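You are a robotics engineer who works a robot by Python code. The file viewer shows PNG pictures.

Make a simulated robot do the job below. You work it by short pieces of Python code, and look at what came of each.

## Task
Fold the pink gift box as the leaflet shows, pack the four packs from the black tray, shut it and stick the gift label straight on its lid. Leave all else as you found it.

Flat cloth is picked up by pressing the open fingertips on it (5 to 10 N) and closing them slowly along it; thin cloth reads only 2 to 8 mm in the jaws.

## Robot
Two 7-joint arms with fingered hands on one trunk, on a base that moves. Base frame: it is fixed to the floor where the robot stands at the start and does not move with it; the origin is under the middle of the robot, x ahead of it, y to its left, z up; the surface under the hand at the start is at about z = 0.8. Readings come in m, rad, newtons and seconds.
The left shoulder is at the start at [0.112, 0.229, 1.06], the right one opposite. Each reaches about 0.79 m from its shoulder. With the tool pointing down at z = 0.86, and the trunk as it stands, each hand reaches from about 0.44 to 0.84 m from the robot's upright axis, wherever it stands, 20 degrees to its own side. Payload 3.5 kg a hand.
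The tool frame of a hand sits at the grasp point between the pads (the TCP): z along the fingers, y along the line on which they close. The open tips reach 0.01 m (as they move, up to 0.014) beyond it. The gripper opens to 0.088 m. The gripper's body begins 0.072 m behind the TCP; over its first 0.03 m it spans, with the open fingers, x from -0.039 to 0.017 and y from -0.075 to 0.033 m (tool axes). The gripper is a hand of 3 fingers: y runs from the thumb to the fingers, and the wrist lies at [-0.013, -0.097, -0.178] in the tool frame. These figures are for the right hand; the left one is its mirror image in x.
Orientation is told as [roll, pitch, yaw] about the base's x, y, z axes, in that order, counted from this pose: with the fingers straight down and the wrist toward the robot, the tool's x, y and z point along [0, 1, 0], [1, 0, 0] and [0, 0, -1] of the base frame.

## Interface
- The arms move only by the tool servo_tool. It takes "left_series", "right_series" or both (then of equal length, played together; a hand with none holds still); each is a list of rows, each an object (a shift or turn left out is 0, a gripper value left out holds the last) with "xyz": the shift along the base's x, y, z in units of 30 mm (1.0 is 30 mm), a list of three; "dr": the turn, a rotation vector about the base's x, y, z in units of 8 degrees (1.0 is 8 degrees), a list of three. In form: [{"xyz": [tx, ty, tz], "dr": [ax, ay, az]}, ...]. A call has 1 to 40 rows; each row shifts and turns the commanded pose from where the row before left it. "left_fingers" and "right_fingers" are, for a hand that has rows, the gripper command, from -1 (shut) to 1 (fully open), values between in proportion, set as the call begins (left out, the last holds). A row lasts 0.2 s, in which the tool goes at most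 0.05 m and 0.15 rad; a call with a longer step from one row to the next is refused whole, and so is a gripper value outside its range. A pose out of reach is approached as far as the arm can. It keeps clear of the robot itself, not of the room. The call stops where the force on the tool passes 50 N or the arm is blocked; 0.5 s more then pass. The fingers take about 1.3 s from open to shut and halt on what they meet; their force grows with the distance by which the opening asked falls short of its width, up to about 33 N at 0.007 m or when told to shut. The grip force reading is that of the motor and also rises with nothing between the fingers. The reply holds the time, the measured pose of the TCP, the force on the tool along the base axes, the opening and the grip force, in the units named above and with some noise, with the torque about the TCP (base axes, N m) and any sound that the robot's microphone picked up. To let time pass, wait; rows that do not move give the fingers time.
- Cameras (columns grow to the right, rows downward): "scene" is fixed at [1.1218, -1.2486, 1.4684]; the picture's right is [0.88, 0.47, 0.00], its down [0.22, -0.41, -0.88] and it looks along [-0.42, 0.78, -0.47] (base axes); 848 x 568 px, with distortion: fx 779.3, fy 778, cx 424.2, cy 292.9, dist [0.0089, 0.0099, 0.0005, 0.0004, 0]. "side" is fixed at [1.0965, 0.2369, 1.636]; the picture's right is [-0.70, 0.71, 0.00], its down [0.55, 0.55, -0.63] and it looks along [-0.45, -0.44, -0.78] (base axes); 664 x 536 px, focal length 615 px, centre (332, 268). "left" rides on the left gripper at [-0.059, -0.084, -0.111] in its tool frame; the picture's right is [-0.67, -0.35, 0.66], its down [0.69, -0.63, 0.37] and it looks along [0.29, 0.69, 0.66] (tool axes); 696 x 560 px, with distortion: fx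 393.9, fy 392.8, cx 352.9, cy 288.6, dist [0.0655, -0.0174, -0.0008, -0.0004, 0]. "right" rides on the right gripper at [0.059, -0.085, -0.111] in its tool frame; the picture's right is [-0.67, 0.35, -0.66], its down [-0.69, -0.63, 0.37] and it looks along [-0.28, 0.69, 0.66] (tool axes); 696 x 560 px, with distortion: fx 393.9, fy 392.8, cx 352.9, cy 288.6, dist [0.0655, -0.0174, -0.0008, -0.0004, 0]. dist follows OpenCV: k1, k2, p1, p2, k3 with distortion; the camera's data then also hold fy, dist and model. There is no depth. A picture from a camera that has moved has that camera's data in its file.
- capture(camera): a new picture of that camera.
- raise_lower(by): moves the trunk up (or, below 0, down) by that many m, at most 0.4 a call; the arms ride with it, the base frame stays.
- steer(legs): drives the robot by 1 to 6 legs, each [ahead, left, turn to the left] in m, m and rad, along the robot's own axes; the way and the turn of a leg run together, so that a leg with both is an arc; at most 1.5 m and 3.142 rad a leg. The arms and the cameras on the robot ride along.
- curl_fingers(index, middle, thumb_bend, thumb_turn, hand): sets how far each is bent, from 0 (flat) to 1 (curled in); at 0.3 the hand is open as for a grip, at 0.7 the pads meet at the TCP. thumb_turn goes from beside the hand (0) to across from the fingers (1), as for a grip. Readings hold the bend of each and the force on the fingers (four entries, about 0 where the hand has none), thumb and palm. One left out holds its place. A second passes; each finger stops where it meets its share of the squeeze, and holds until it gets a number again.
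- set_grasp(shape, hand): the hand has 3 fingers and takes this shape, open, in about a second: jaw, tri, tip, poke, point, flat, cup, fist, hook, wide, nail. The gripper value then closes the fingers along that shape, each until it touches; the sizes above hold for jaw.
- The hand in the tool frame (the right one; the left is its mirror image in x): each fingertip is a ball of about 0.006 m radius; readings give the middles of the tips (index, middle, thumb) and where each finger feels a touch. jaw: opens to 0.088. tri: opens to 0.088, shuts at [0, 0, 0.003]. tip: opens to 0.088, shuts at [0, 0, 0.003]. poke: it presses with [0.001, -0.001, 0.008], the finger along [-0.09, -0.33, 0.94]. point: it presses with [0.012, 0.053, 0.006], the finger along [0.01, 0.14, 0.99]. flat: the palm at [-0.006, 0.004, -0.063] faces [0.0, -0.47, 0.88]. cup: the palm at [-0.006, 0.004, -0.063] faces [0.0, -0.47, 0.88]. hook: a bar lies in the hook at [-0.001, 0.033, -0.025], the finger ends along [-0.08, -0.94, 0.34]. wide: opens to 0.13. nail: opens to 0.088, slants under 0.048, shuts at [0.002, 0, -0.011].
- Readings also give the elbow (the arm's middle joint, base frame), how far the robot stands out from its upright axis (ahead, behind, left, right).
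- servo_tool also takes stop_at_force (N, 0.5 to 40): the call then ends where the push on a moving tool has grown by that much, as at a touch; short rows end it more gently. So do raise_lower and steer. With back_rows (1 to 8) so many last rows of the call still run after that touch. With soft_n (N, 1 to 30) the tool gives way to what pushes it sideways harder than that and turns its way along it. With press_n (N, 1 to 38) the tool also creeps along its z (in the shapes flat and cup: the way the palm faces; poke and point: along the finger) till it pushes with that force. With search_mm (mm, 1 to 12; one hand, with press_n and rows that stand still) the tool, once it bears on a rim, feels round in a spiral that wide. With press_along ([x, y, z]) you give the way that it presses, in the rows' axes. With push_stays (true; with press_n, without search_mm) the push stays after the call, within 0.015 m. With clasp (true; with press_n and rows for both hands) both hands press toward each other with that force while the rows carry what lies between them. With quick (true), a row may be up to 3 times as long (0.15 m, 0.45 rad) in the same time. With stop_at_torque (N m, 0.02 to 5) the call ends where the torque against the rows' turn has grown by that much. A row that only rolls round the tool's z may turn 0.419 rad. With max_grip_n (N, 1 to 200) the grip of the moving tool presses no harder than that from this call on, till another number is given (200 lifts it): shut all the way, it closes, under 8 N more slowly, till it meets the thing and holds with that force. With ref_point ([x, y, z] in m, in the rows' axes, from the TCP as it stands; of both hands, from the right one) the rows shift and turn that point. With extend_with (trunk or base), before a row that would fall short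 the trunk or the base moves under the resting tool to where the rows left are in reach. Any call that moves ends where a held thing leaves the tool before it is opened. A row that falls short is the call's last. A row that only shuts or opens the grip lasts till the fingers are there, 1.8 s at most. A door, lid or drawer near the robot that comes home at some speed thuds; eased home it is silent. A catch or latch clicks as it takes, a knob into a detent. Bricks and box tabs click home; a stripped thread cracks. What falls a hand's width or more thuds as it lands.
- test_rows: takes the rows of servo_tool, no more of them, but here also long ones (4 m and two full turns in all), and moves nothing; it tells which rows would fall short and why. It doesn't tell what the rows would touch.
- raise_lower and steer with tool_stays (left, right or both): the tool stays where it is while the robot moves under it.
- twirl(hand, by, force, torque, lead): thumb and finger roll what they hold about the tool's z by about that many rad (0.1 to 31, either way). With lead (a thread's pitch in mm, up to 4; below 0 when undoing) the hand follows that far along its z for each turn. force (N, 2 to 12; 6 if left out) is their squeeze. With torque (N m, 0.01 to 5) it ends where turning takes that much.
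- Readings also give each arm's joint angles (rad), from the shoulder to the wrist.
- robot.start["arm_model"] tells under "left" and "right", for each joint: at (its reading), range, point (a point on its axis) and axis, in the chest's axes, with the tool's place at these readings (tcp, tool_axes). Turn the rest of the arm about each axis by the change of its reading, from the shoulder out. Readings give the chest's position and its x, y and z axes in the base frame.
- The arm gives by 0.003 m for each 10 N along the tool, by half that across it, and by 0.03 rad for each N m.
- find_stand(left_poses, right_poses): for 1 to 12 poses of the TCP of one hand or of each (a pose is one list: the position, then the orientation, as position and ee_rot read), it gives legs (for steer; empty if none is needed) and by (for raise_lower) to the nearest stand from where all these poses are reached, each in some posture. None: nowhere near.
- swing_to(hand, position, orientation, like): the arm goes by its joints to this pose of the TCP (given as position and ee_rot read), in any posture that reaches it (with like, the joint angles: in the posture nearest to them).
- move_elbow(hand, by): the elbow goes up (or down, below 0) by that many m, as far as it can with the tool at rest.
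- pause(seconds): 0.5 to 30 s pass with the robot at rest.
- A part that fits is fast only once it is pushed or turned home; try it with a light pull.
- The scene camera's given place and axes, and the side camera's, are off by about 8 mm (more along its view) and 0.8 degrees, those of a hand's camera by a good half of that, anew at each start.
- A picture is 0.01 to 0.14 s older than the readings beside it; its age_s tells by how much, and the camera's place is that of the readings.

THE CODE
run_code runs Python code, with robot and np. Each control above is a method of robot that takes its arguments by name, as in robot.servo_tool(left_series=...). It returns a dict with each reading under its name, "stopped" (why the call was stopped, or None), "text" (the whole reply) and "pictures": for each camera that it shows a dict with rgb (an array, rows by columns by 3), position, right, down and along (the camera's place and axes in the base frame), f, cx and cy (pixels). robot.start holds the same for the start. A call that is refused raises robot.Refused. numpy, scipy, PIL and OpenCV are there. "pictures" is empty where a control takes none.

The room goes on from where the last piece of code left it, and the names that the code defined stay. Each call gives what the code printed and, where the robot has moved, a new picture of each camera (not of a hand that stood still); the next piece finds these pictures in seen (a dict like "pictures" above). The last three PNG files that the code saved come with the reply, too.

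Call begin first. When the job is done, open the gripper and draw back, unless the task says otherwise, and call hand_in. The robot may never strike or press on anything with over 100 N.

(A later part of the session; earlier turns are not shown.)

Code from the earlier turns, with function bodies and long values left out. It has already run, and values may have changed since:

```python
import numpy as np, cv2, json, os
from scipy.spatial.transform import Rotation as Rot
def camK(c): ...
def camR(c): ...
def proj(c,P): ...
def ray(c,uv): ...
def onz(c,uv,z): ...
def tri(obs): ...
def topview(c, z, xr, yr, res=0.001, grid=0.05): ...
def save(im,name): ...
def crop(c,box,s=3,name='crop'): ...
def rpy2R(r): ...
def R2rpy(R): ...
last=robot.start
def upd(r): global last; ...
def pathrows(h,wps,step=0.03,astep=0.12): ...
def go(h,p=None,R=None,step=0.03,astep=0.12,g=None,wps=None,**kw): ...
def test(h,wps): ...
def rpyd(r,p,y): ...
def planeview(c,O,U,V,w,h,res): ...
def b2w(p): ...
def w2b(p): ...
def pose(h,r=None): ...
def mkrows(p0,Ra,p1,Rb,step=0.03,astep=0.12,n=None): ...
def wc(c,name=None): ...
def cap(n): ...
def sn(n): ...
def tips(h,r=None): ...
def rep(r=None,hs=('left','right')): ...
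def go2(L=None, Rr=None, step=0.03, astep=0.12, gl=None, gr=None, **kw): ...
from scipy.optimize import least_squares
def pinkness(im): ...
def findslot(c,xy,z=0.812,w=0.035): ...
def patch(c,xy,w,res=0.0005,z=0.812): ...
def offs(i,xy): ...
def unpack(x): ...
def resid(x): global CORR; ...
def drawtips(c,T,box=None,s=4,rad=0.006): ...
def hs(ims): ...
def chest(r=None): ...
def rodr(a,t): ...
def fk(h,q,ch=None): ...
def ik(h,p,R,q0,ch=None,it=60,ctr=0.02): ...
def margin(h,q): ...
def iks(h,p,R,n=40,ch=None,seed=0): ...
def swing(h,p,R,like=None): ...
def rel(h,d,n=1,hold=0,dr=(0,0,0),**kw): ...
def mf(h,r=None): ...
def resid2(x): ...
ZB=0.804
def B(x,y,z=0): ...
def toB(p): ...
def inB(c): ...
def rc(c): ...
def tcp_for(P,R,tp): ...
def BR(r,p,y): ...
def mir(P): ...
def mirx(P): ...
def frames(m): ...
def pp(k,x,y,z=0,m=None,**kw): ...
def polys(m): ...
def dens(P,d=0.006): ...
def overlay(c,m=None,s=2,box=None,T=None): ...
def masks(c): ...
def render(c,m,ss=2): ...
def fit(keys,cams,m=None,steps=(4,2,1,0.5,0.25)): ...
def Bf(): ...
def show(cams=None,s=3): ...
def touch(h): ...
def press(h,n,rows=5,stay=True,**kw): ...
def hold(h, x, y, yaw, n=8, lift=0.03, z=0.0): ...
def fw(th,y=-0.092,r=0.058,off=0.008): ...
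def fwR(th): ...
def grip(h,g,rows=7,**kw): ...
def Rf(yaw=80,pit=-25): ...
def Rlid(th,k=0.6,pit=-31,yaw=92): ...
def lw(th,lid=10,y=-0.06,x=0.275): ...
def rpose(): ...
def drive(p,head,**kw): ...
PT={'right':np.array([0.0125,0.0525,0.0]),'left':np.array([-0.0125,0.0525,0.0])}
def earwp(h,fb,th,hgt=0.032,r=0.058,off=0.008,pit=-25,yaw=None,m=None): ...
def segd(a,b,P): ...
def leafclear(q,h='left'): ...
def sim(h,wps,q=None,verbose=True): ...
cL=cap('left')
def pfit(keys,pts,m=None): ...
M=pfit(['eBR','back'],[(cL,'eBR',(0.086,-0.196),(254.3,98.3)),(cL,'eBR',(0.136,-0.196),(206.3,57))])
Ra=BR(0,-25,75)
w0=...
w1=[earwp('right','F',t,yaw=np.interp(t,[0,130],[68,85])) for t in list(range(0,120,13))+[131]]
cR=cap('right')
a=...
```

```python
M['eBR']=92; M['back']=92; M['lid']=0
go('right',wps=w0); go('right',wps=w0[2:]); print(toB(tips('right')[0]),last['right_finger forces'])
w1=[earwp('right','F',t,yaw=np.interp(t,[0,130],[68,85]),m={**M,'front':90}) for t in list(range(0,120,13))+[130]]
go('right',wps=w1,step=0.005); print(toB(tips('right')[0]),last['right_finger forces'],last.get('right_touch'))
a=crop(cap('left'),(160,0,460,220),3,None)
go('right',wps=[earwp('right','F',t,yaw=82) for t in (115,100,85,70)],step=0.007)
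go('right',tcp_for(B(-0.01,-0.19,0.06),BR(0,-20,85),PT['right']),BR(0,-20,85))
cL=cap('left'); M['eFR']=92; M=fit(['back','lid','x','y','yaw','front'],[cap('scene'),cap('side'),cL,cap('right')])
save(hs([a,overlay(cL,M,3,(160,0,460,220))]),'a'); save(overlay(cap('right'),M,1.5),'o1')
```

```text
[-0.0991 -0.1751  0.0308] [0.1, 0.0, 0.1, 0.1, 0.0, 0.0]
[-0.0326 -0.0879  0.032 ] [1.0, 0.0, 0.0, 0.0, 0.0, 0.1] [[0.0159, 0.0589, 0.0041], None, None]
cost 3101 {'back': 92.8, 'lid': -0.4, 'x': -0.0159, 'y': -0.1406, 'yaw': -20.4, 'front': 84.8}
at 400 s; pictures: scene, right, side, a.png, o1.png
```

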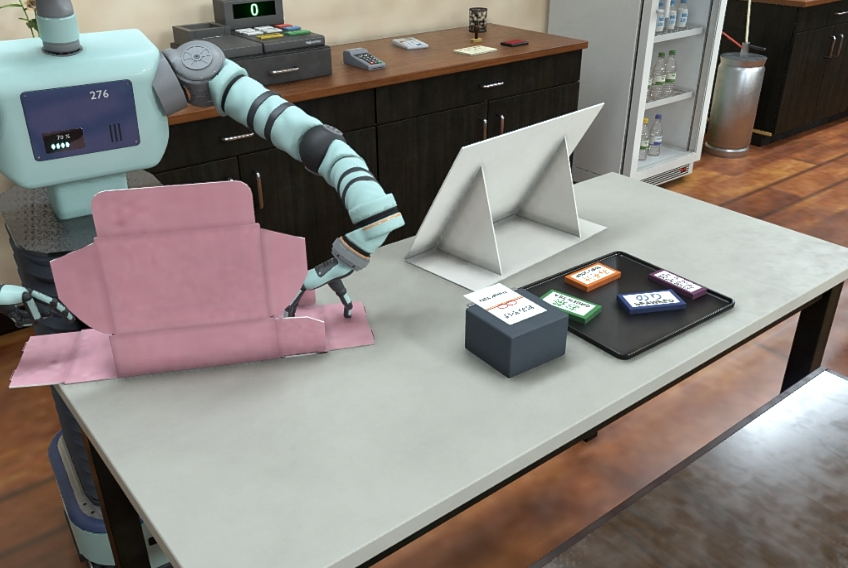

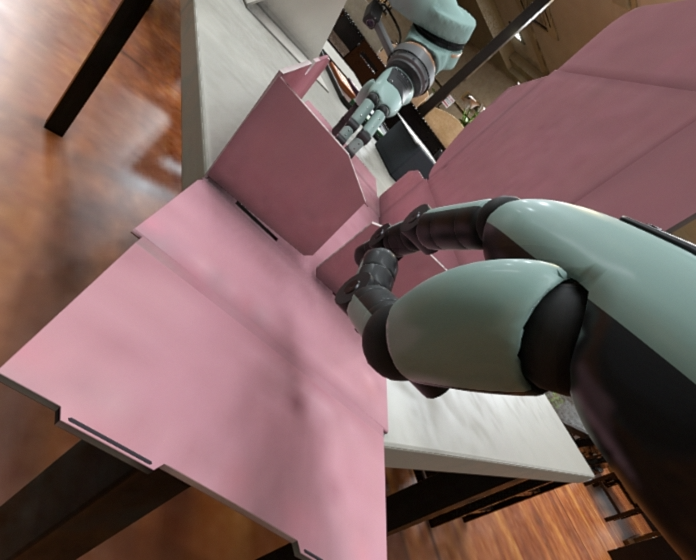

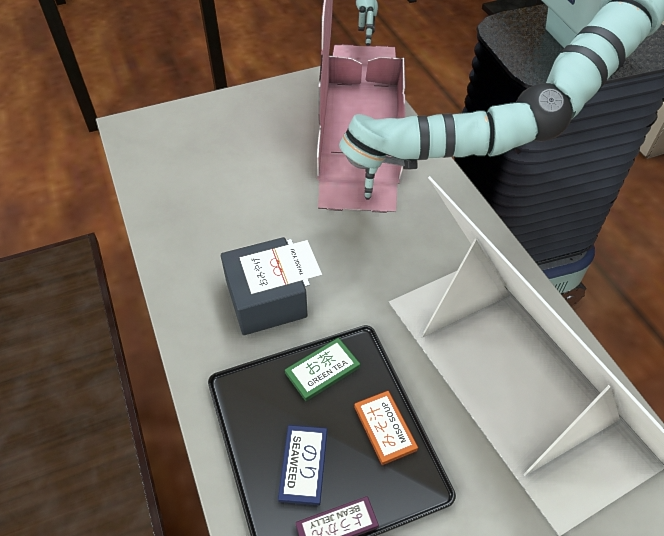

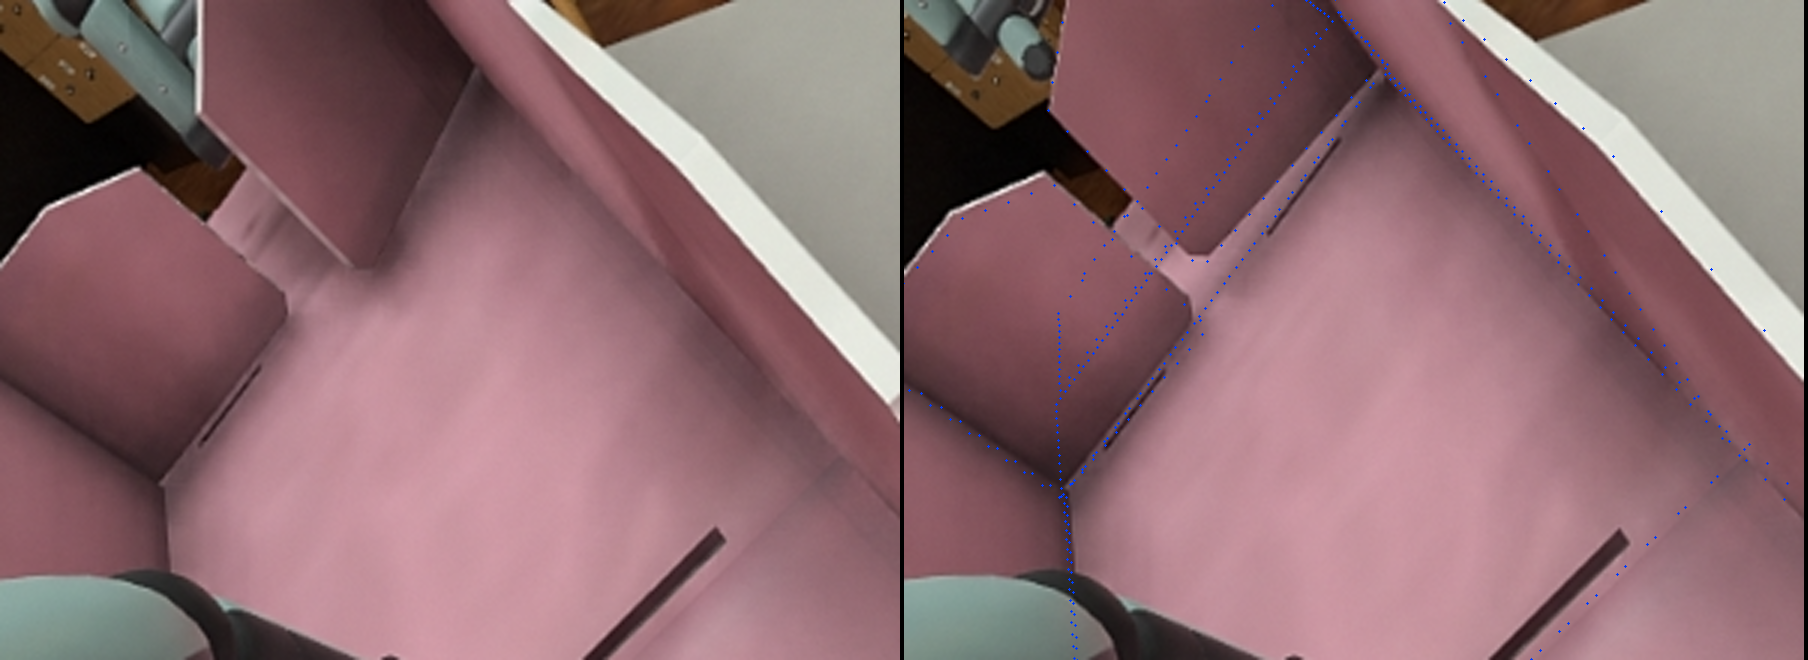

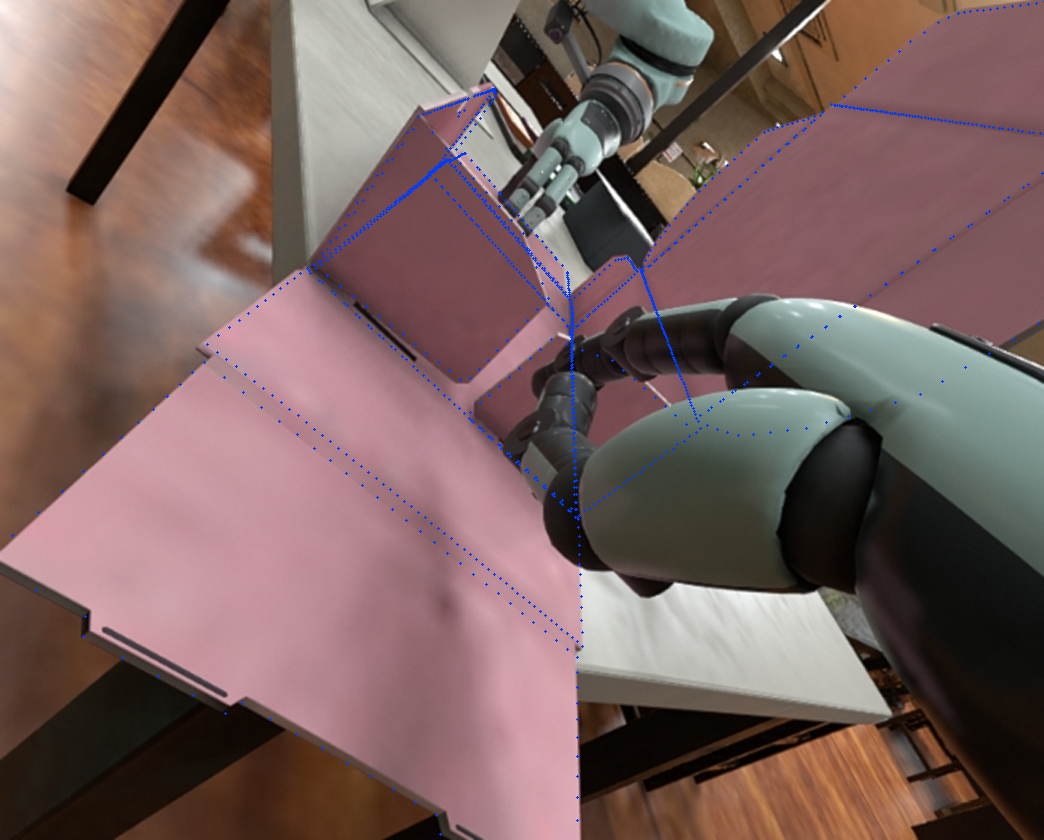

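```python
M['eFR']=91
rel('left',(0,0,0.02),2)
go('left',wps=[(B(-0.02,0.19,0.12),None),(B(-0.08,0.13,0.16),BR(0,0,-30))])
go('right',wps=[(B(-0.02,-0.27,0.11),BR(0,-10,75)),(B(-0.06,-0.22,0.16),BR(0,0,40))])
upd(robot.set_grasp(shape='tip',hand='right')); upd(robot.set_grasp(shape='tip',hand='left'))
rep(); print(last['left_joint angles'],last['right_joint angles'])
def chest_at(p,head):
    p0,h0=rpose(); t,R=chest(); Rz=Rot.from_euler('z',head-h0,degrees=True).as_matrix()
    return np.r_[p,0]+Rz@(t-np.r_[p0,0]),Rz@R
for rp,hd in (((-0.55,-0.25),5),((-0.53,-0.18),0),((-0.55,-0.30),10)):
    ch=chest_at(rp,hd); print(rp,hd)
    for h,s in(('left',1),('right',-1)):
        q=np.array([1.0,0.6,-0.6,2.0,1.2,-1.8,1.2])
        for yaw in(-20,5,30):
            Rz=Rot.from_euler('z',yaw,degrees=True).as_matrix()
            q,e=ik(h,np.array([-0.018,-0.14,ZB])+Rz@[-0.084,0.1*s,0.055],Rz@rpyd(0,0,-8*s),q,ch); print(h,yaw,q.round(2),round(e,3),fk(h,q,ch)[2][3].round(2))
```

```text
t 409.2 stopped None
left [-0.0432  0.0081  0.9638] [  0.1  -0.3 -50.7] F [-0.1 -0.7 -0.4] w 0.0818 g 0.0 ff [0.1, 0.0, 0.0, 0.0, 0.1, 0.0] elb [-0.29  0.31  1.1 ]
right [-0.1397 -0.3541  0.9423] [ 0.6 -4.6 35.1] F [0.  0.6 0.4] w 0.0817 g 0.0 ff [0.0, 0.0, 0.0, 0.0, 0.0, 0.0] elb [-0.33 -0.67  1.  ]
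[1.03, 1.279, -0.696, 2.047, 1.833, -1.267, 0.428] [0.567, 1.059, -0.288, 2.522, 1.497, -1.681, 1.091]
(-0.55, -0.25) 5
left -20 [ 0.67  0.88 -0.46  1.98  1.33 -1.49  0.7 ] 0.0 [-0.36  0.21  0.96]
left 5 [ 0.65  0.8  -0.58  2.24  1.12 -1.92  1.51] 0.0 [-0.36  0.19  0.94]
left 30 [ 0.65  0.44 -0.68  2.26  1.35 -2.83  2.45] 0.003 [-0.34  0.1   0.89]
right -20 [ 0.65 -0.07 -0.71  1.96  0.9  -2.83  2.25] 0.0 [-0.32 -0.41  0.87]
right 5 [ 0.82  0.42 -0.77  2.08  1.05 -2.19  1.75] 0.0 [-0.25 -0.53  0.92]
right 30 [ 0.9   0.64 -0.73  1.92  1.17 -1.6   1.01] 0.0 [-0.23 -0.59  0.96]
(-0.53, -0.18) 0
left -20 [ 0.63  0.84 -0.51  2.15  1.22 -1.63  0.98] 0.0 [-0.31  0.26  0.95]
left 5 [ 0.64  0.67 -0.66  2.34  1.13 -2.22  1.81] 0.0 [-0.3   0.21  0.92]
left 30 [ 1.52  0.71 -1.56  2.29  1.62 -2.26  2.97] 0.045 [-0.16  0.15  1.1 ]
right -20 [ 0.55  0.01 -0.71  2.14  0.92 -2.83  2.13] 0.0 [-0.34 -0.39  0.85]
right 5 [ 0.71  0.49 -0.69  2.2   1.06 -2.15  1.6 ] 0.0 [-0.28 -0.52  0.9 ]
right 30 [ 0.79  0.68 -0.62  2.    1.23 -1.61  0.86] 0.0 [-0.26 -0.56  0.95]
(-0.55, -0.3) 10
left -20 [ 0.72  0.86 -0.46  1.85  1.41 -1.44  0.51] 0.0 [-0.39  0.17  0.97]
left 5 [ 0.67  0.84 -0.56  2.16  1.13 -1.76  1.32] 0.0 [-0.4   0.17  0.95]
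left 30 [ 0.7   0.57 -0.68  2.25  1.21 -2.51  2.17] 0.0 [-0.37  0.1   0.91]
right -20 [ 0.67 -0.14 -0.69  1.87  0.81 -2.83  2.28] 0.0 [-0.31 -0.42  0.87]
right 5 [ 0.83  0.35 -0.76  2.03  1.04 -2.29  1.85] 0.0 [-0.23 -0.54  0.91]
right 30 [ 0.91  0.61 -0.74  1.92  1.12 -1.66  1.14] 0.0 [-0.2  -0.6   0.96]
at 409 s; pictures: scene, right, left, side
```

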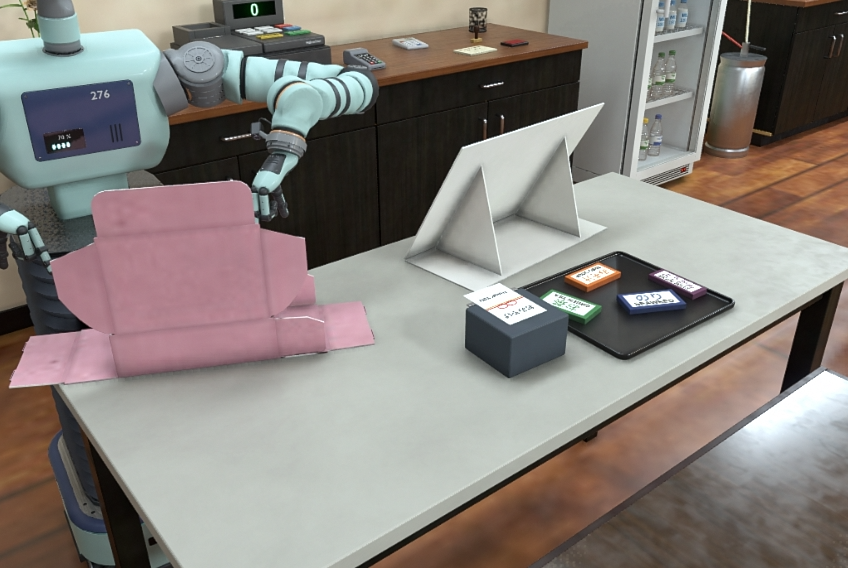

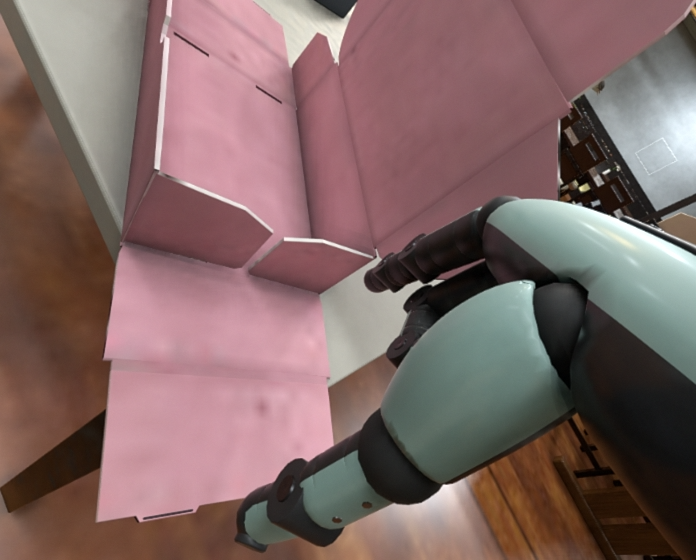

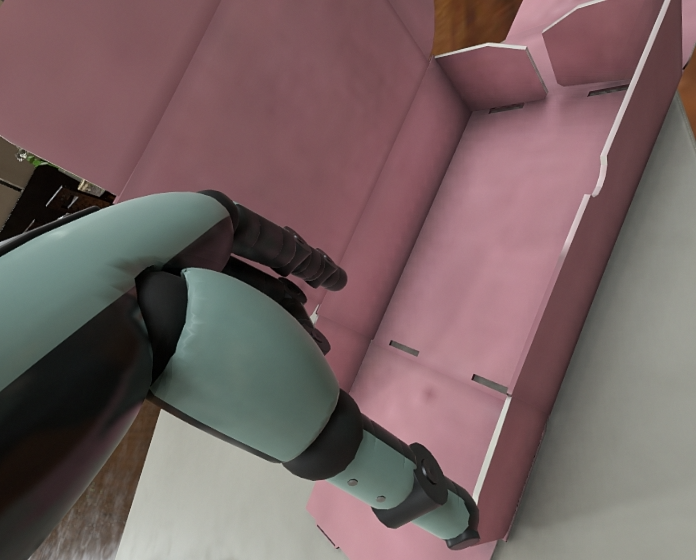

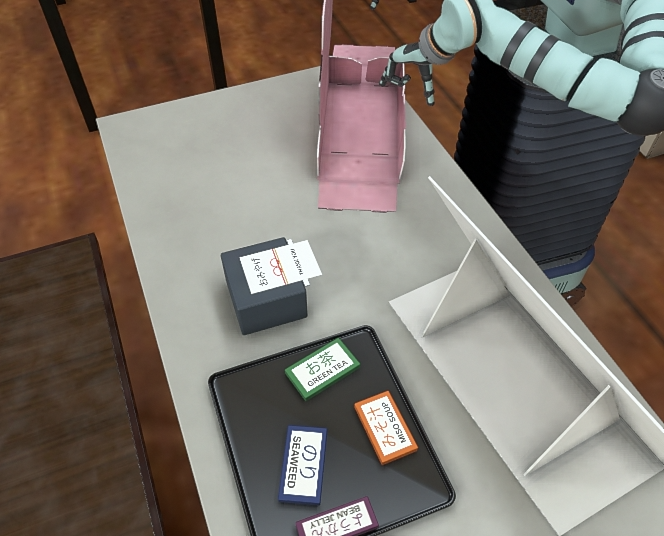

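```python
drive((-0.55,-0.27),7)
cs=[cap('scene'),cap('side'),cap('right'),cap('left')]; M=fit(['x','y','yaw'],cs)
def cage(yaw,c=None,z=0.056,f=0):
    c=np.array([M['x'],M['y']]) if c is None else c
    Rz=Rot.from_euler('z',yaw,degrees=True).as_matrix(); o=np.r_[c,ZB]
    return (o+Rz@[-0.0855,0.108,z],Rz@rpyd(0,0,-3-15*f)),(o+Rz@[-0.0855,-0.085,z],Rz@rpyd(0,0,20-15*f))
y0=M['yaw']
a,b=cage(y0,z=0.13); go2([a],[b],gl=-0.3,gr=-0.3)
a,b=cage(y0,z=0.09); go2([a],[b]); rep()
a,b=cage(y0); go2([a],[b],step=0.01); 
upd(robot.servo_tool(left_series=[{}]*6,right_series=[{}]*6,left_fingers=-0.72,right_fingers=-0.72)); rep(); print(toB(tips('left')),toB(tips('right')))
```

```text
robot (array([-0.5512, -0.272 ]), np.float64(7.2432658006464585)) None
cost 1986 {'x': -0.0164, 'y': -0.1413, 'yaw': -20.4}
t 420.0 stopped None
left [-0.0578 -0.0096  0.8942] [ -0.3   0.1 -23.4] F [-0.   0.4  0. ] w 0.031 g 0.2 ff [0.0, 0.0, 0.0, 0.1, 0.1, 0.1] elb [-0.36  0.23  1.06]
right [-0.1264 -0.1916  0.8928] [ 0.1  0.1 -0.4] F [-0.5  0.3  0. ] w 0.0302 g 0.1 ff [0.0, 0.0, 0.0, 0.0, 0.0, 0.0] elb [-0.15 -0.48  1.06]
  > left joints allow a turn about the tool's z of: [2.094, -1.396]
  > right joints allow a turn about the tool's z of: [0.175, -3.316]
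t 423.6 stopped None
left [-0.0588 -0.0106  0.8594] [ -0.1  -0.1 -23.4] F [0.3 0.3 0.8] w 0.0091 g 0.0 ff [0.0, 0.0, 0.1, 0.0, 0.2, 0.1] elb [-0.36  0.23  1.05]
right [-0.1263 -0.1913  0.8584] [ 0.1  0.1 -0.4] F [-0.5 -0.1  0.6] w 0.0119 g 0.0 ff [0.0, 0.0, 0.0, 0.1, 0.0, 0.0] elb [-0.16 -0.48  1.03]
  > left_mean force: [-0.07, 0.16, 0.31]
  > right_mean force: [0.06, 0.01, -0.14]
  > left joints allow a turn about the tool's z of: [4.712, -1.396]
  > right joints allow a turn about the tool's z of: [0.175, -5.934]
[[-0.0777  0.1064  0.0527]
 [-0.0888  0.1148  0.099 ]
 [-0.093   0.1075  0.0543]] [[-0.0734 -0.0809  0.0505]
 [-0.086  -0.0926  0.0928]
 [-0.0987 -0.0889  0.0528]]
at 424 s; pictures: scene, right, left, side
```

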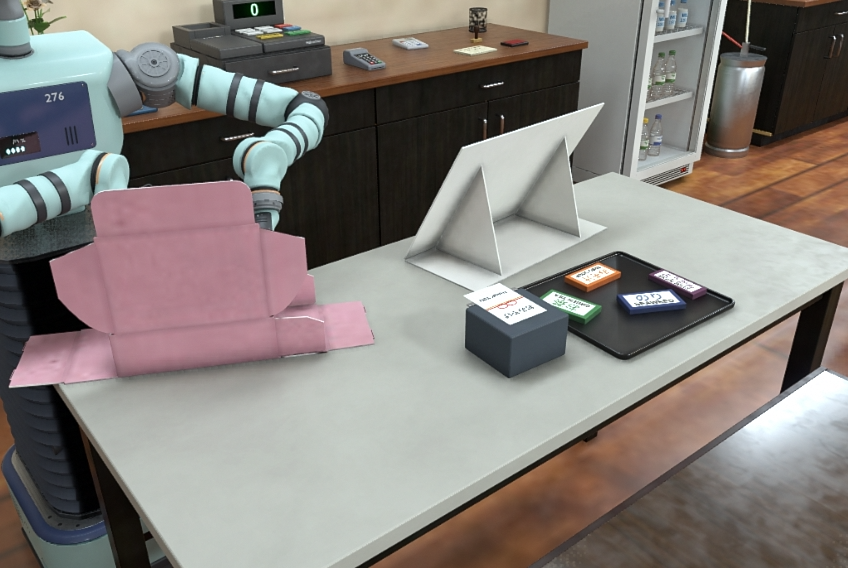

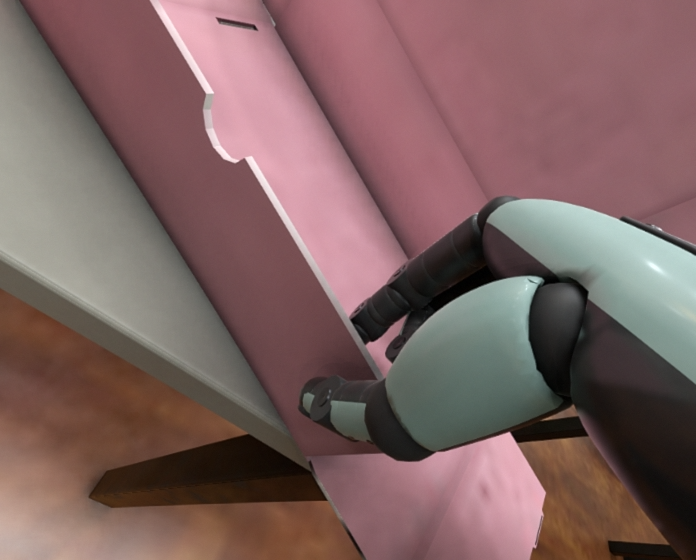

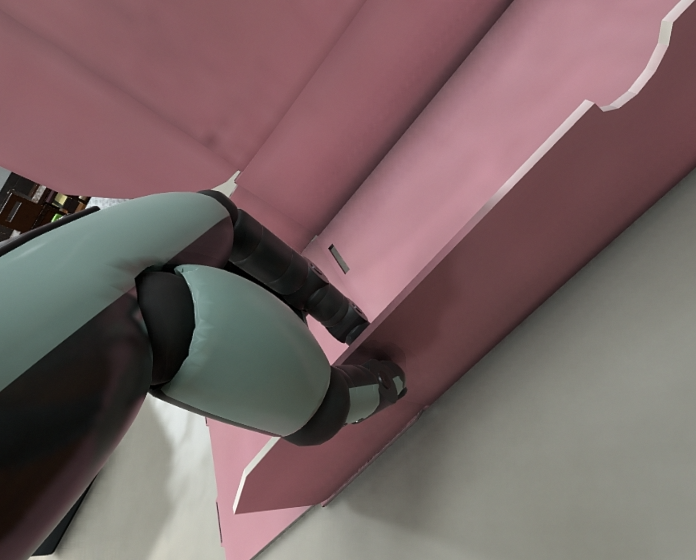

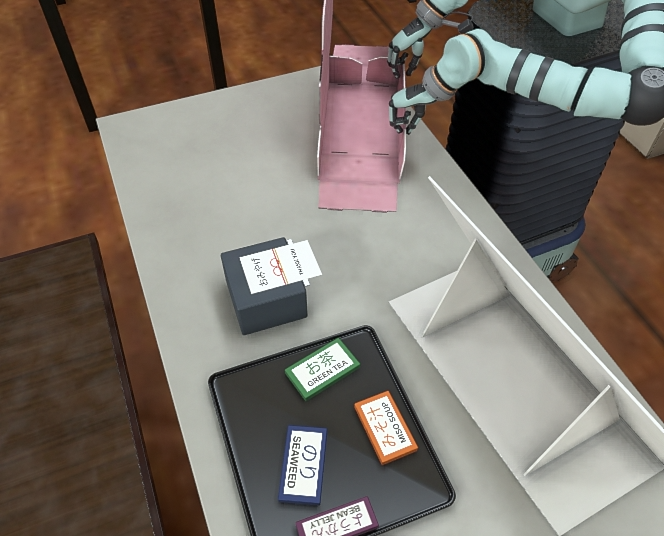

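```python
Pv=B(0.02,0)[:2]
def cc(yaw): return Pv-0.02*np.array([np.cos(np.radians(yaw)),np.sin(np.radians(yaw))])
def turnto(ya,yb):
    W_=[cage(y,cc(y),f=(y-y0)/52) for y in np.linspace(ya,yb,int(abs(yb-ya)/4)+2)[1:]]
    return go2([w[0] for w in W_],[w[1] for w in W_],step=0.004,astep=0.03)
turnto(y0,5); rep()
cs=[cap('scene'),cap('side')]; M=fit(['x','y','yaw','front','back'],cs,{**M,'yaw':4,'x':cc(5)[0],'y':cc(5)[1]}); show(cs[:1],2.5)
```

```text
t 424.2 stopped stopped in row 1 (left hand): the held thing left the tool; the commanded pose is now the measured one
left [-0.0585 -0.0103  0.8596] [ -0.1  -0.1 -23.4] F [ 0.5  0.3 -0.1] w 0.0132 g 0.0 ff [0.0, 0.0, 0.1, 0.0, 0.0, 0.0] elb [-0.36  0.23  1.04]
right [-0.1262 -0.1912  0.8581] [ 0.1  0.1 -0.4] F [ 0.5  0.1 -0.4] w 0.0119 g 0.1 ff [0.0, 0.0, 0.0, 0.0, 0.0, 0.0] elb [-0.16 -0.48  1.03]
  > left joints allow a turn about the tool's z of: [4.712, -1.396]
  > right joints allow a turn about the tool's z of: [0.175, -5.934]
  > stopped in row 1 (left hand): the held thing left the tool; the commanded pose is now the measured one
cost 619 {'x': -0.0168, 'y': -0.142, 'yaw': -20.4, 'front': 84.0, 'back': 92.4}
at 424 s; pictures: scene, left, side, o0.png
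```

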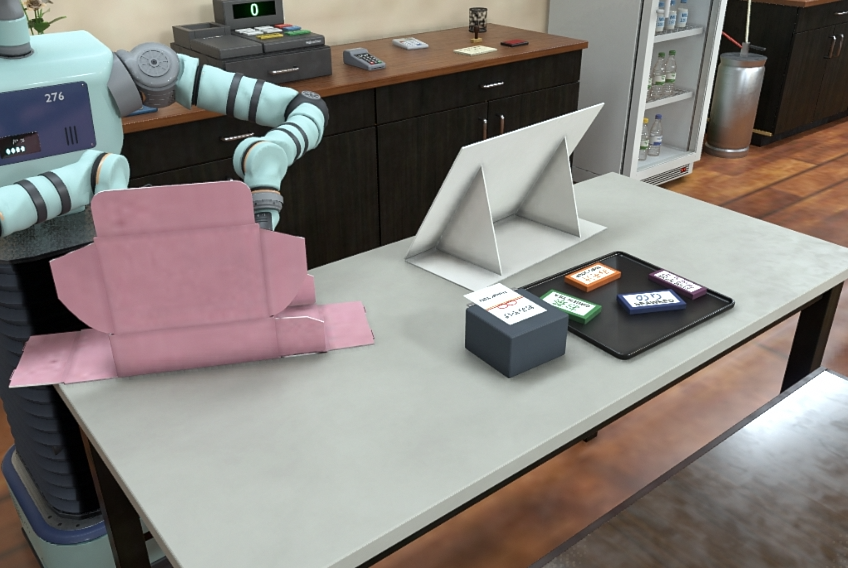

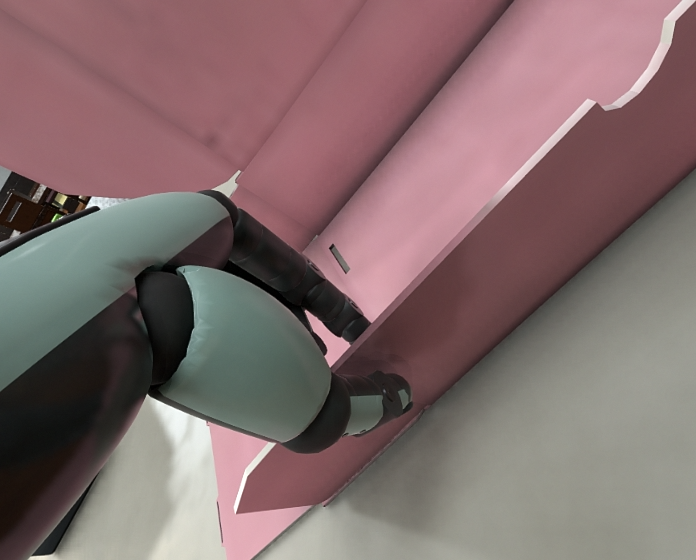

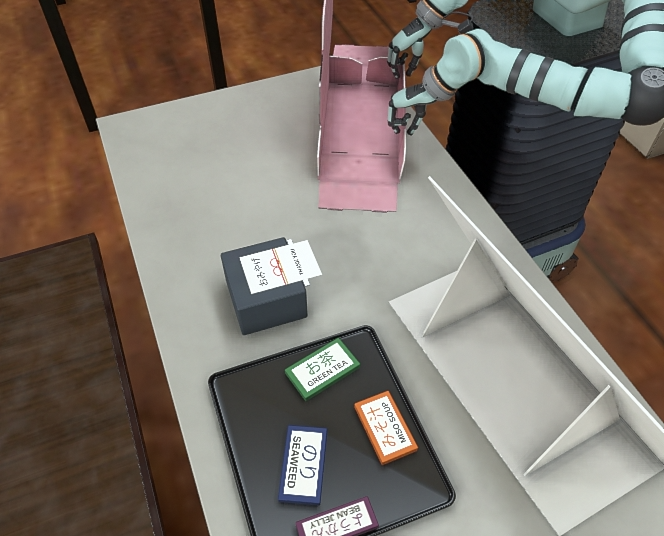

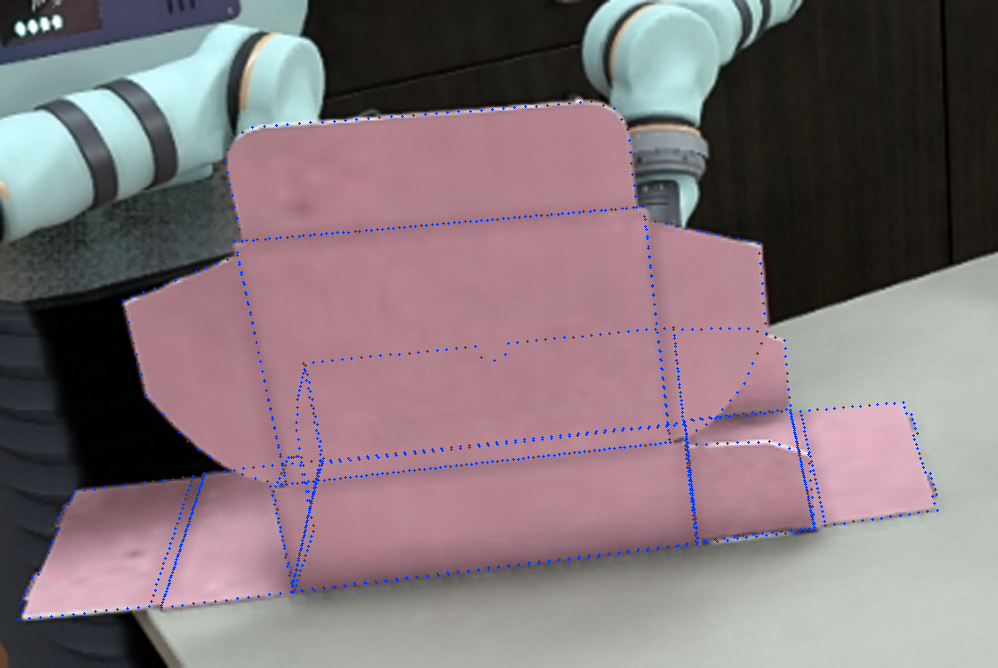

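```python
turnto(y0,5); rep()
cs=[cap('scene'),cap('side')]; M=fit(['x','y','yaw','front','back'],cs,{**M,'yaw':4,'x':cc(5)[0],'y':cc(5)[1]}); show(cs[:1],2.5)
```

```text
t 429.3 stopped None
left [-0.1138 -0.0505  0.8582] [-0.1 -0.1 -5.4] F [ 1.2 -0.4 -0.4] w 0.0126 g 0.1 ff [0.6, 0.0, 0.0, 0.1, 0.0, 0.0] elb [-0.36  0.22  1.02]
right [-0.0954 -0.243   0.8601] [ 0.2  0.1 17.8] F [0.1 0.2 0. ] w 0.012 g 0.0 ff [0.0, 0.0, 0.0, 0.0, 0.1, 0.1] elb [-0.17 -0.57  1.03]
  > left_touch: [[-0.0006, 0.0065, 0.0041], -, -]
  > left joints allow a turn about the tool's z of: [5.236, -0.873]
  > right joints allow a turn about the tool's z of: [0.524, -5.411]
cost 743 {'x': -0.0181, 'y': -0.149, 'yaw': 2.4, 'front': 81.8, 'back': 92.4}
at 429 s; pictures: scene, right, left, side, o0.png
```

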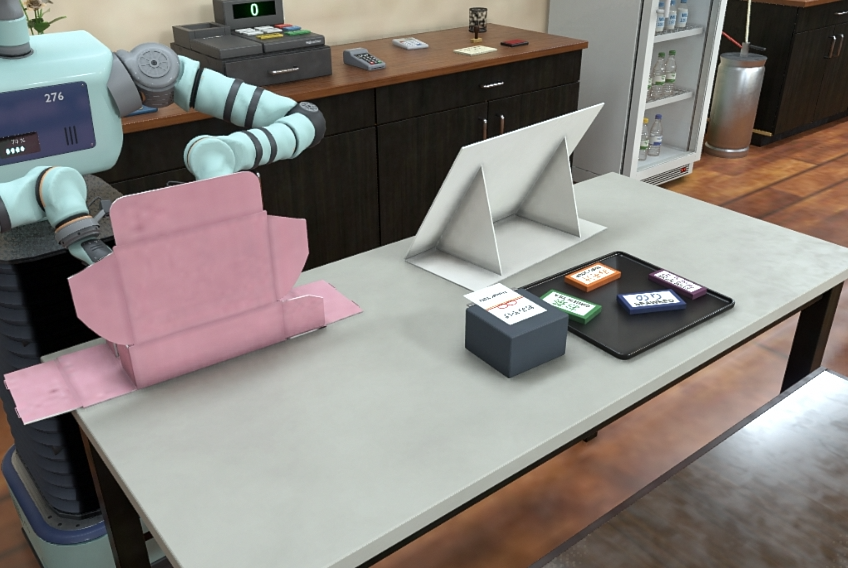

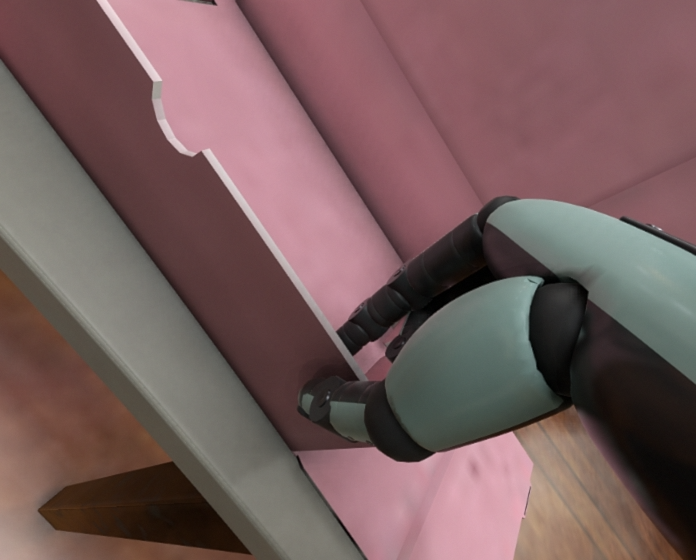

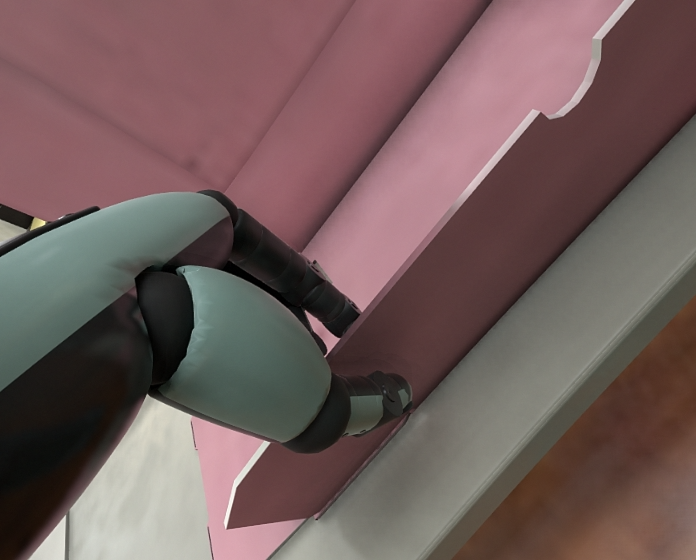

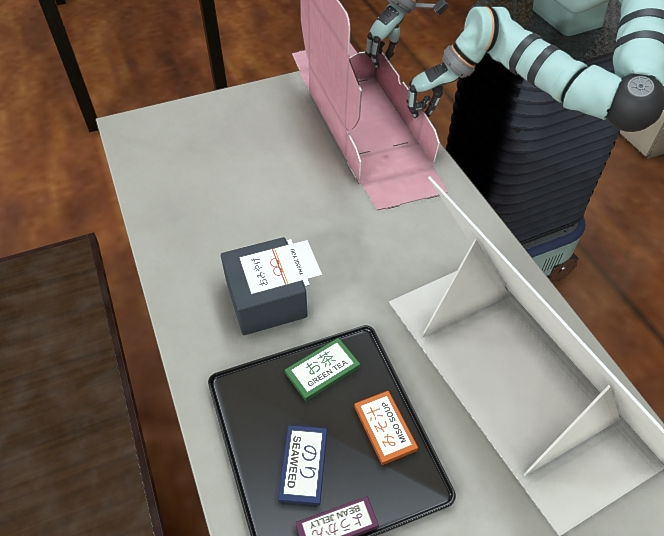

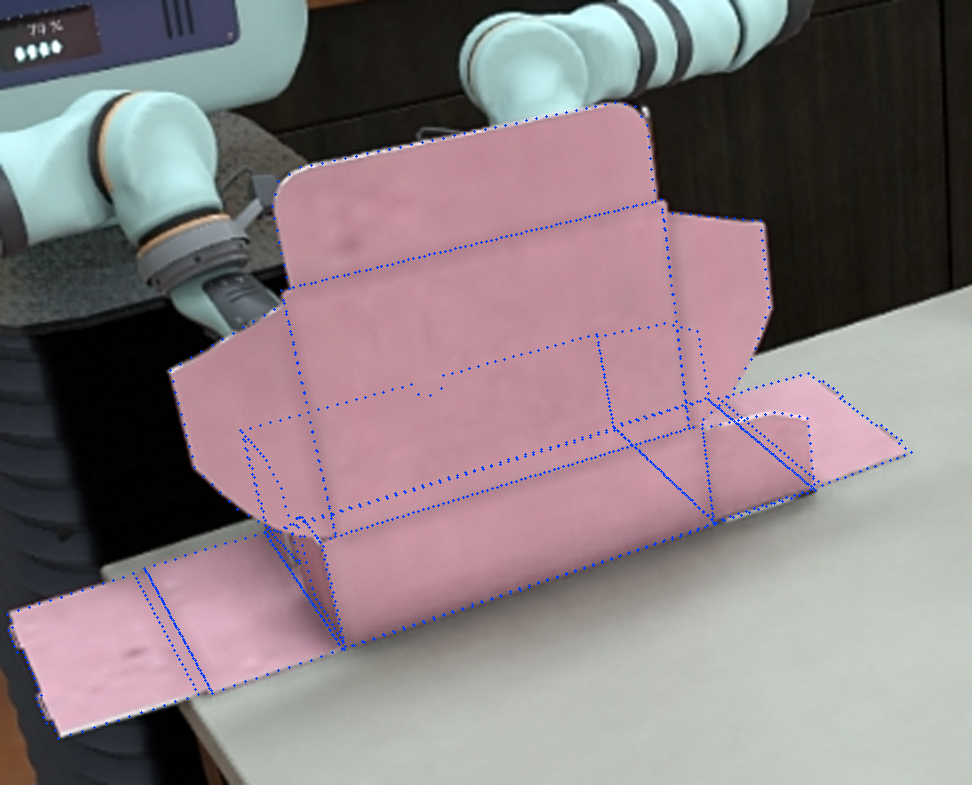

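```python
turnto(5,34); rep()
turnto(34,32)
upd(robot.servo_tool(left_series=[{}]*6,right_series=[{}]*6,left_fingers=-0.3,right_fingers=-0.3))
a,b=cage(32,cc(32),z=0.14,f=1); go2([a],[b],step=0.015); rep()
cs=[cap('scene'),cap('side'),cap('left'),cap('right')]; M=fit(['x','y','yaw','front','back'],cs,{**M,'yaw':31,'x':cc(31)[0],'y':cc(31)[1]}); show(cs[:1],2.5)
```

```text
t 434.6 stopped None
left [-0.145  -0.1185  0.8609] [ 0.3  0.3 15.4] F [ 0.8 -0.5 -0.4] w 0.0125 g 0.0 ff [0.2, 0.0, 0.0, 0.0, 0.1, 0.0] elb [-0.29  0.15  1.  ]
right [-0.0379 -0.2782  0.8606] [ 0.  -0.3 38.3] F [-0.2 -0.  -0.4] w 0.0114 g 0.0 ff [0.0, 0.0, 0.1, 0.0, 0.3, 0.0] elb [-0.18 -0.63  1.05]
  > left joints allow a turn about the tool's z of: [5.76, -0.175]
  > right joints allow a turn about the tool's z of: [1.222, -2.793]
t 439.0 stopped None
left [-0.1422 -0.1117  0.9433] [ 0.3 -0.3 13.9] F [-0.7 -0.7 -0.3] w 0.0304 g 0.0 ff [0.0, 0.1, 0.0, 0.0, 0.0, 0.0] elb [-0.27  0.16  1.07]
right [-0.0416 -0.2755  0.9439] [ 0.2 -0.2 36.7] F [0.4 0.2 0. ] w 0.029 g 0.0 ff [0.0, 0.0, 0.1, 0.0, 0.0, 0.1] elb [-0.17 -0.63  1.1 ]
  > left joints allow a turn about the tool's z of: [2.793, -0.349]
  > right joints allow a turn about the tool's z of: [1.222, -2.094]
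cost 1595 {'x': -0.0155, 'y': -0.1586, 'yaw': 30.6, 'front': 81.4, 'back': 92.0}
at 439 s; pictures: scene, right, left, side, o0.png
```

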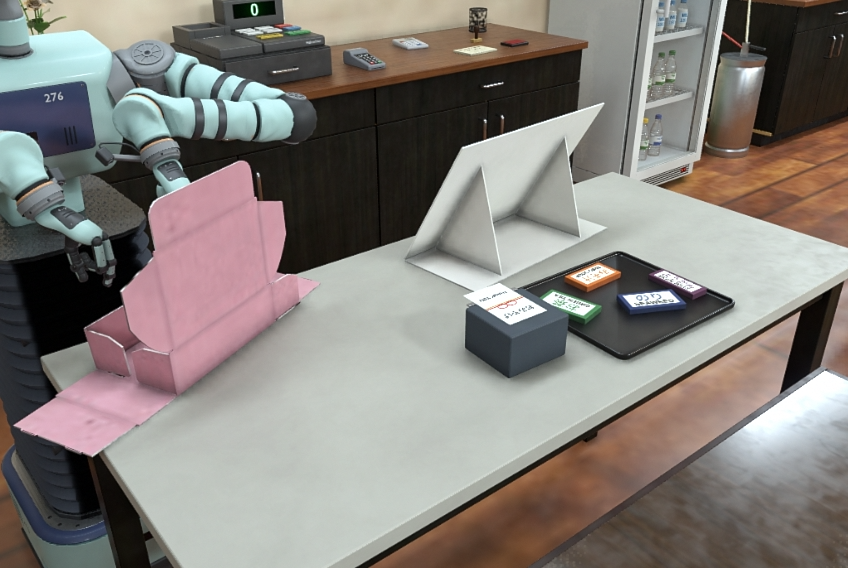

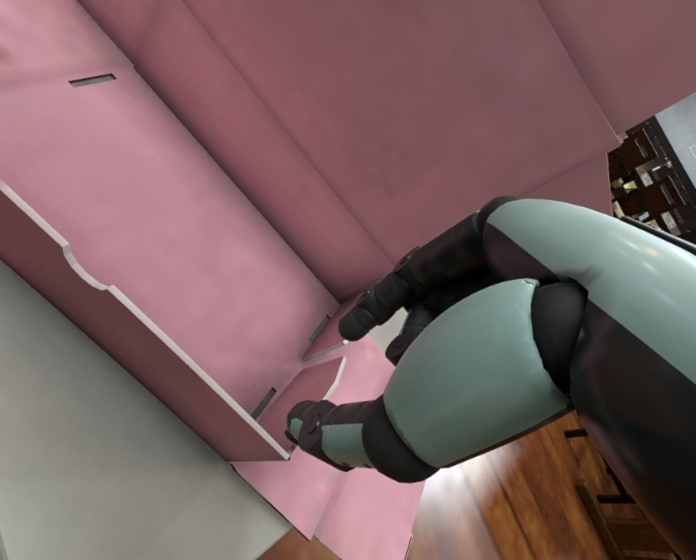

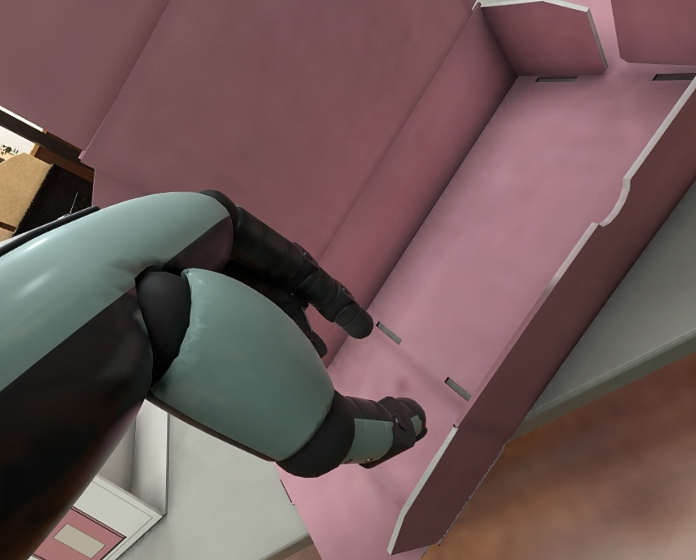

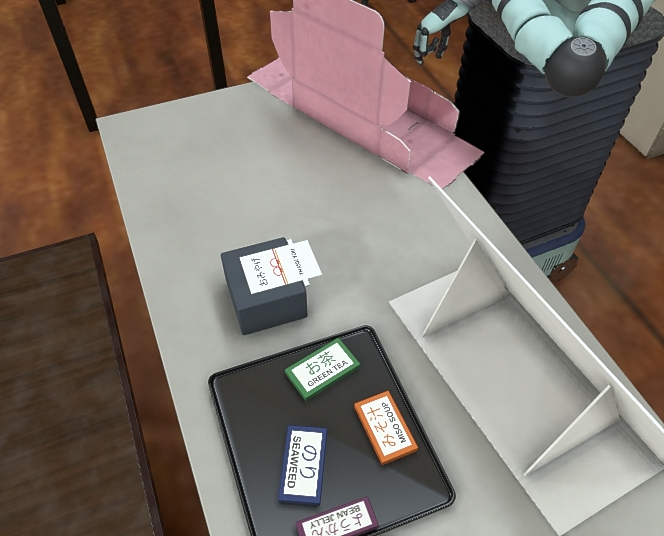

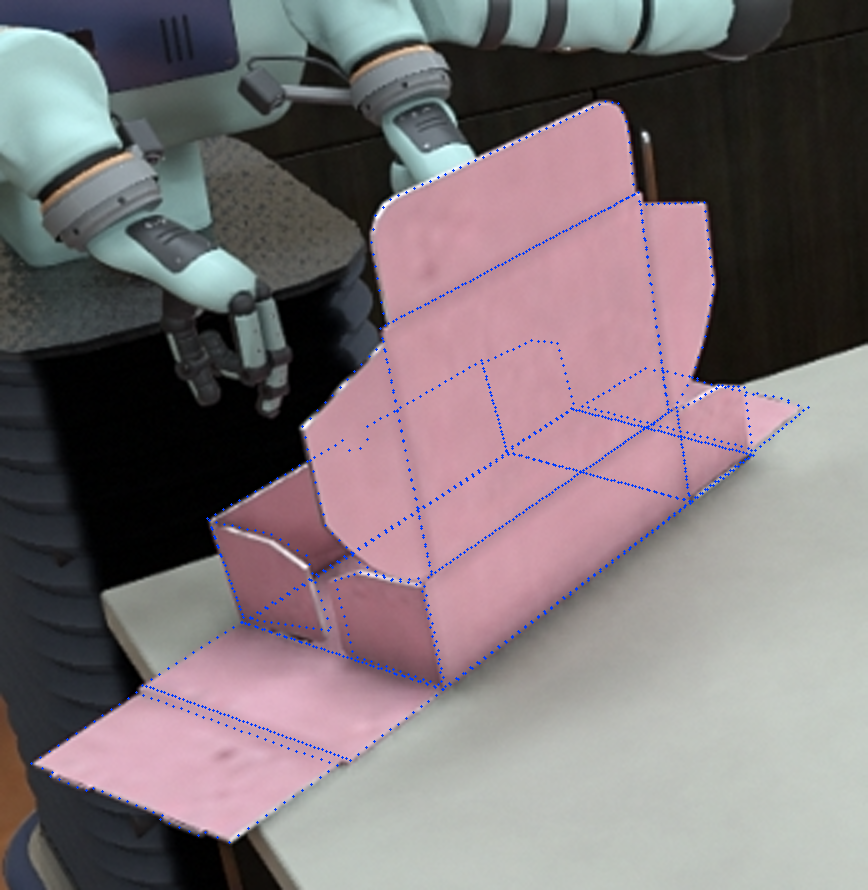

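```python
go2([(B(-0.12,0.17,0.15),BR(0,0,-40))],[(B(-0.07,-0.06,0.15),BR(0,0,50))])
upd(robot.set_grasp(shape='point',hand='left')); upd(robot.set_grasp(shape='jaw',hand='right'))
def ew(fb,t,**k): 
    yaw=np.interp(t,[0,90,130],[98,92,90] if fb=='B' else [62,78,85])
    return earwp('left',fb,t,pit=-15,yaw=yaw,**k)
Ra=BR(0,-15,-85)
w0=[(tcp_for(B(0.0,0.235,0.12),Ra,PT['left']),Ra),(tcp_for(B(0.10,0.225,0.06),BR(0,-15,-95),PT['left']),BR(0,-15,-95)),ew('B',-12)]
w1=[ew('B',t) for t in list(range(0,120,13))+[131]]
sim('left',w0+w1[::3]+[ew('F',t) for t in(-12,45,90,130)]); sim('right',[(B(-0.015,-0.03,0.01),BR(0,0,85))]); rep()
```

```text
[ 0.33  0.65  0.39  1.94  2.13 -2.03 -0.07] e0.000 elb [-0.46  0.17  0.9 ] wr [-0.23  0.21  1.06] leaf 0.19
[ 0.68  0.6   0.32  1.22  2.05 -2.16 -0.53] e0.000 elb [-0.36  0.15  0.93] wr [-0.1   0.27  1.  ] leaf 0.05
[ 0.75  0.49  0.29  1.12  1.92 -2.1  -0.64] e0.000 elb [-0.33  0.12  0.92] wr [-0.07  0.23  0.97] leaf 0.04
[ 0.71  0.49  0.29  1.19  1.94 -2.11 -0.6 ] e0.000 elb [-0.34  0.12  0.92] wr [-0.08  0.23  0.97] leaf 0.05
[ 0.56  0.44  0.28  1.46  1.92 -2.07 -0.47] e0.000 elb [-0.38  0.11  0.89] wr [-0.12  0.2   0.97] leaf 0.09
[ 0.5   0.37  0.24  1.61  1.82 -2.   -0.39] e0.000 elb [-0.4   0.09  0.87] wr [-0.13  0.15  0.97] leaf 0.13
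[ 0.54  0.29  0.21  1.62  1.69 -1.94 -0.37] e0.000 elb [-0.38  0.07  0.87] wr [-0.12  0.12  0.97] leaf 0.16
[-0.13  0.03  0.22  2.45  1.31 -1.8  -0.11] e0.000 elb [-0.58 -0.02  0.83] wr [-0.34  0.06  0.97] leaf 0.31
[ 0.11  0.2   0.27  2.22  1.5  -1.86 -0.09] e0.000 elb [-0.51  0.04  0.83] wr [-0.27  0.1   0.97] leaf 0.26
[ 0.28  0.24  0.21  2.05  1.56 -1.89 -0.13] e0.000 elb [-0.46  0.06  0.84] wr [-0.21  0.09  0.98] leaf 0.23
[ 0.36  0.22  0.13  1.96  1.57 -1.9  -0.17] e0.000 elb [-0.44  0.05  0.84] wr [-0.18  0.07  0.98] leaf 0.23
[ 1.28  0.37 -0.97  0.96  2.15 -1.51 -0.81] e0.000 elb [-0.16 -0.48  1.02] wr [ 0.04 -0.27  0.99] leaf 0.45
t 442.8 stopped None
left [-0.1761 -0.0919  0.9509] [0.1 0.2 1.7] F [ 0.3  0.7 -0.7] w 0.0806 g 0.1 ff [0.0, 0.0, 0.0, 0.1, 0.0, 0.0] elb [-0.32  0.17  1.  ]
right [-0.0431 -0.2585  0.9509] [-0.2  0.  62.1] F [ 0.3 -0.2  0.8] w 0.0801 g 0.1 ff [0.0, 0.0, 0.0, 0.1, 0.0, 0.1] elb [-0.17 -0.62  1.09]
at 443 s; pictures: scene, right, left, side
```

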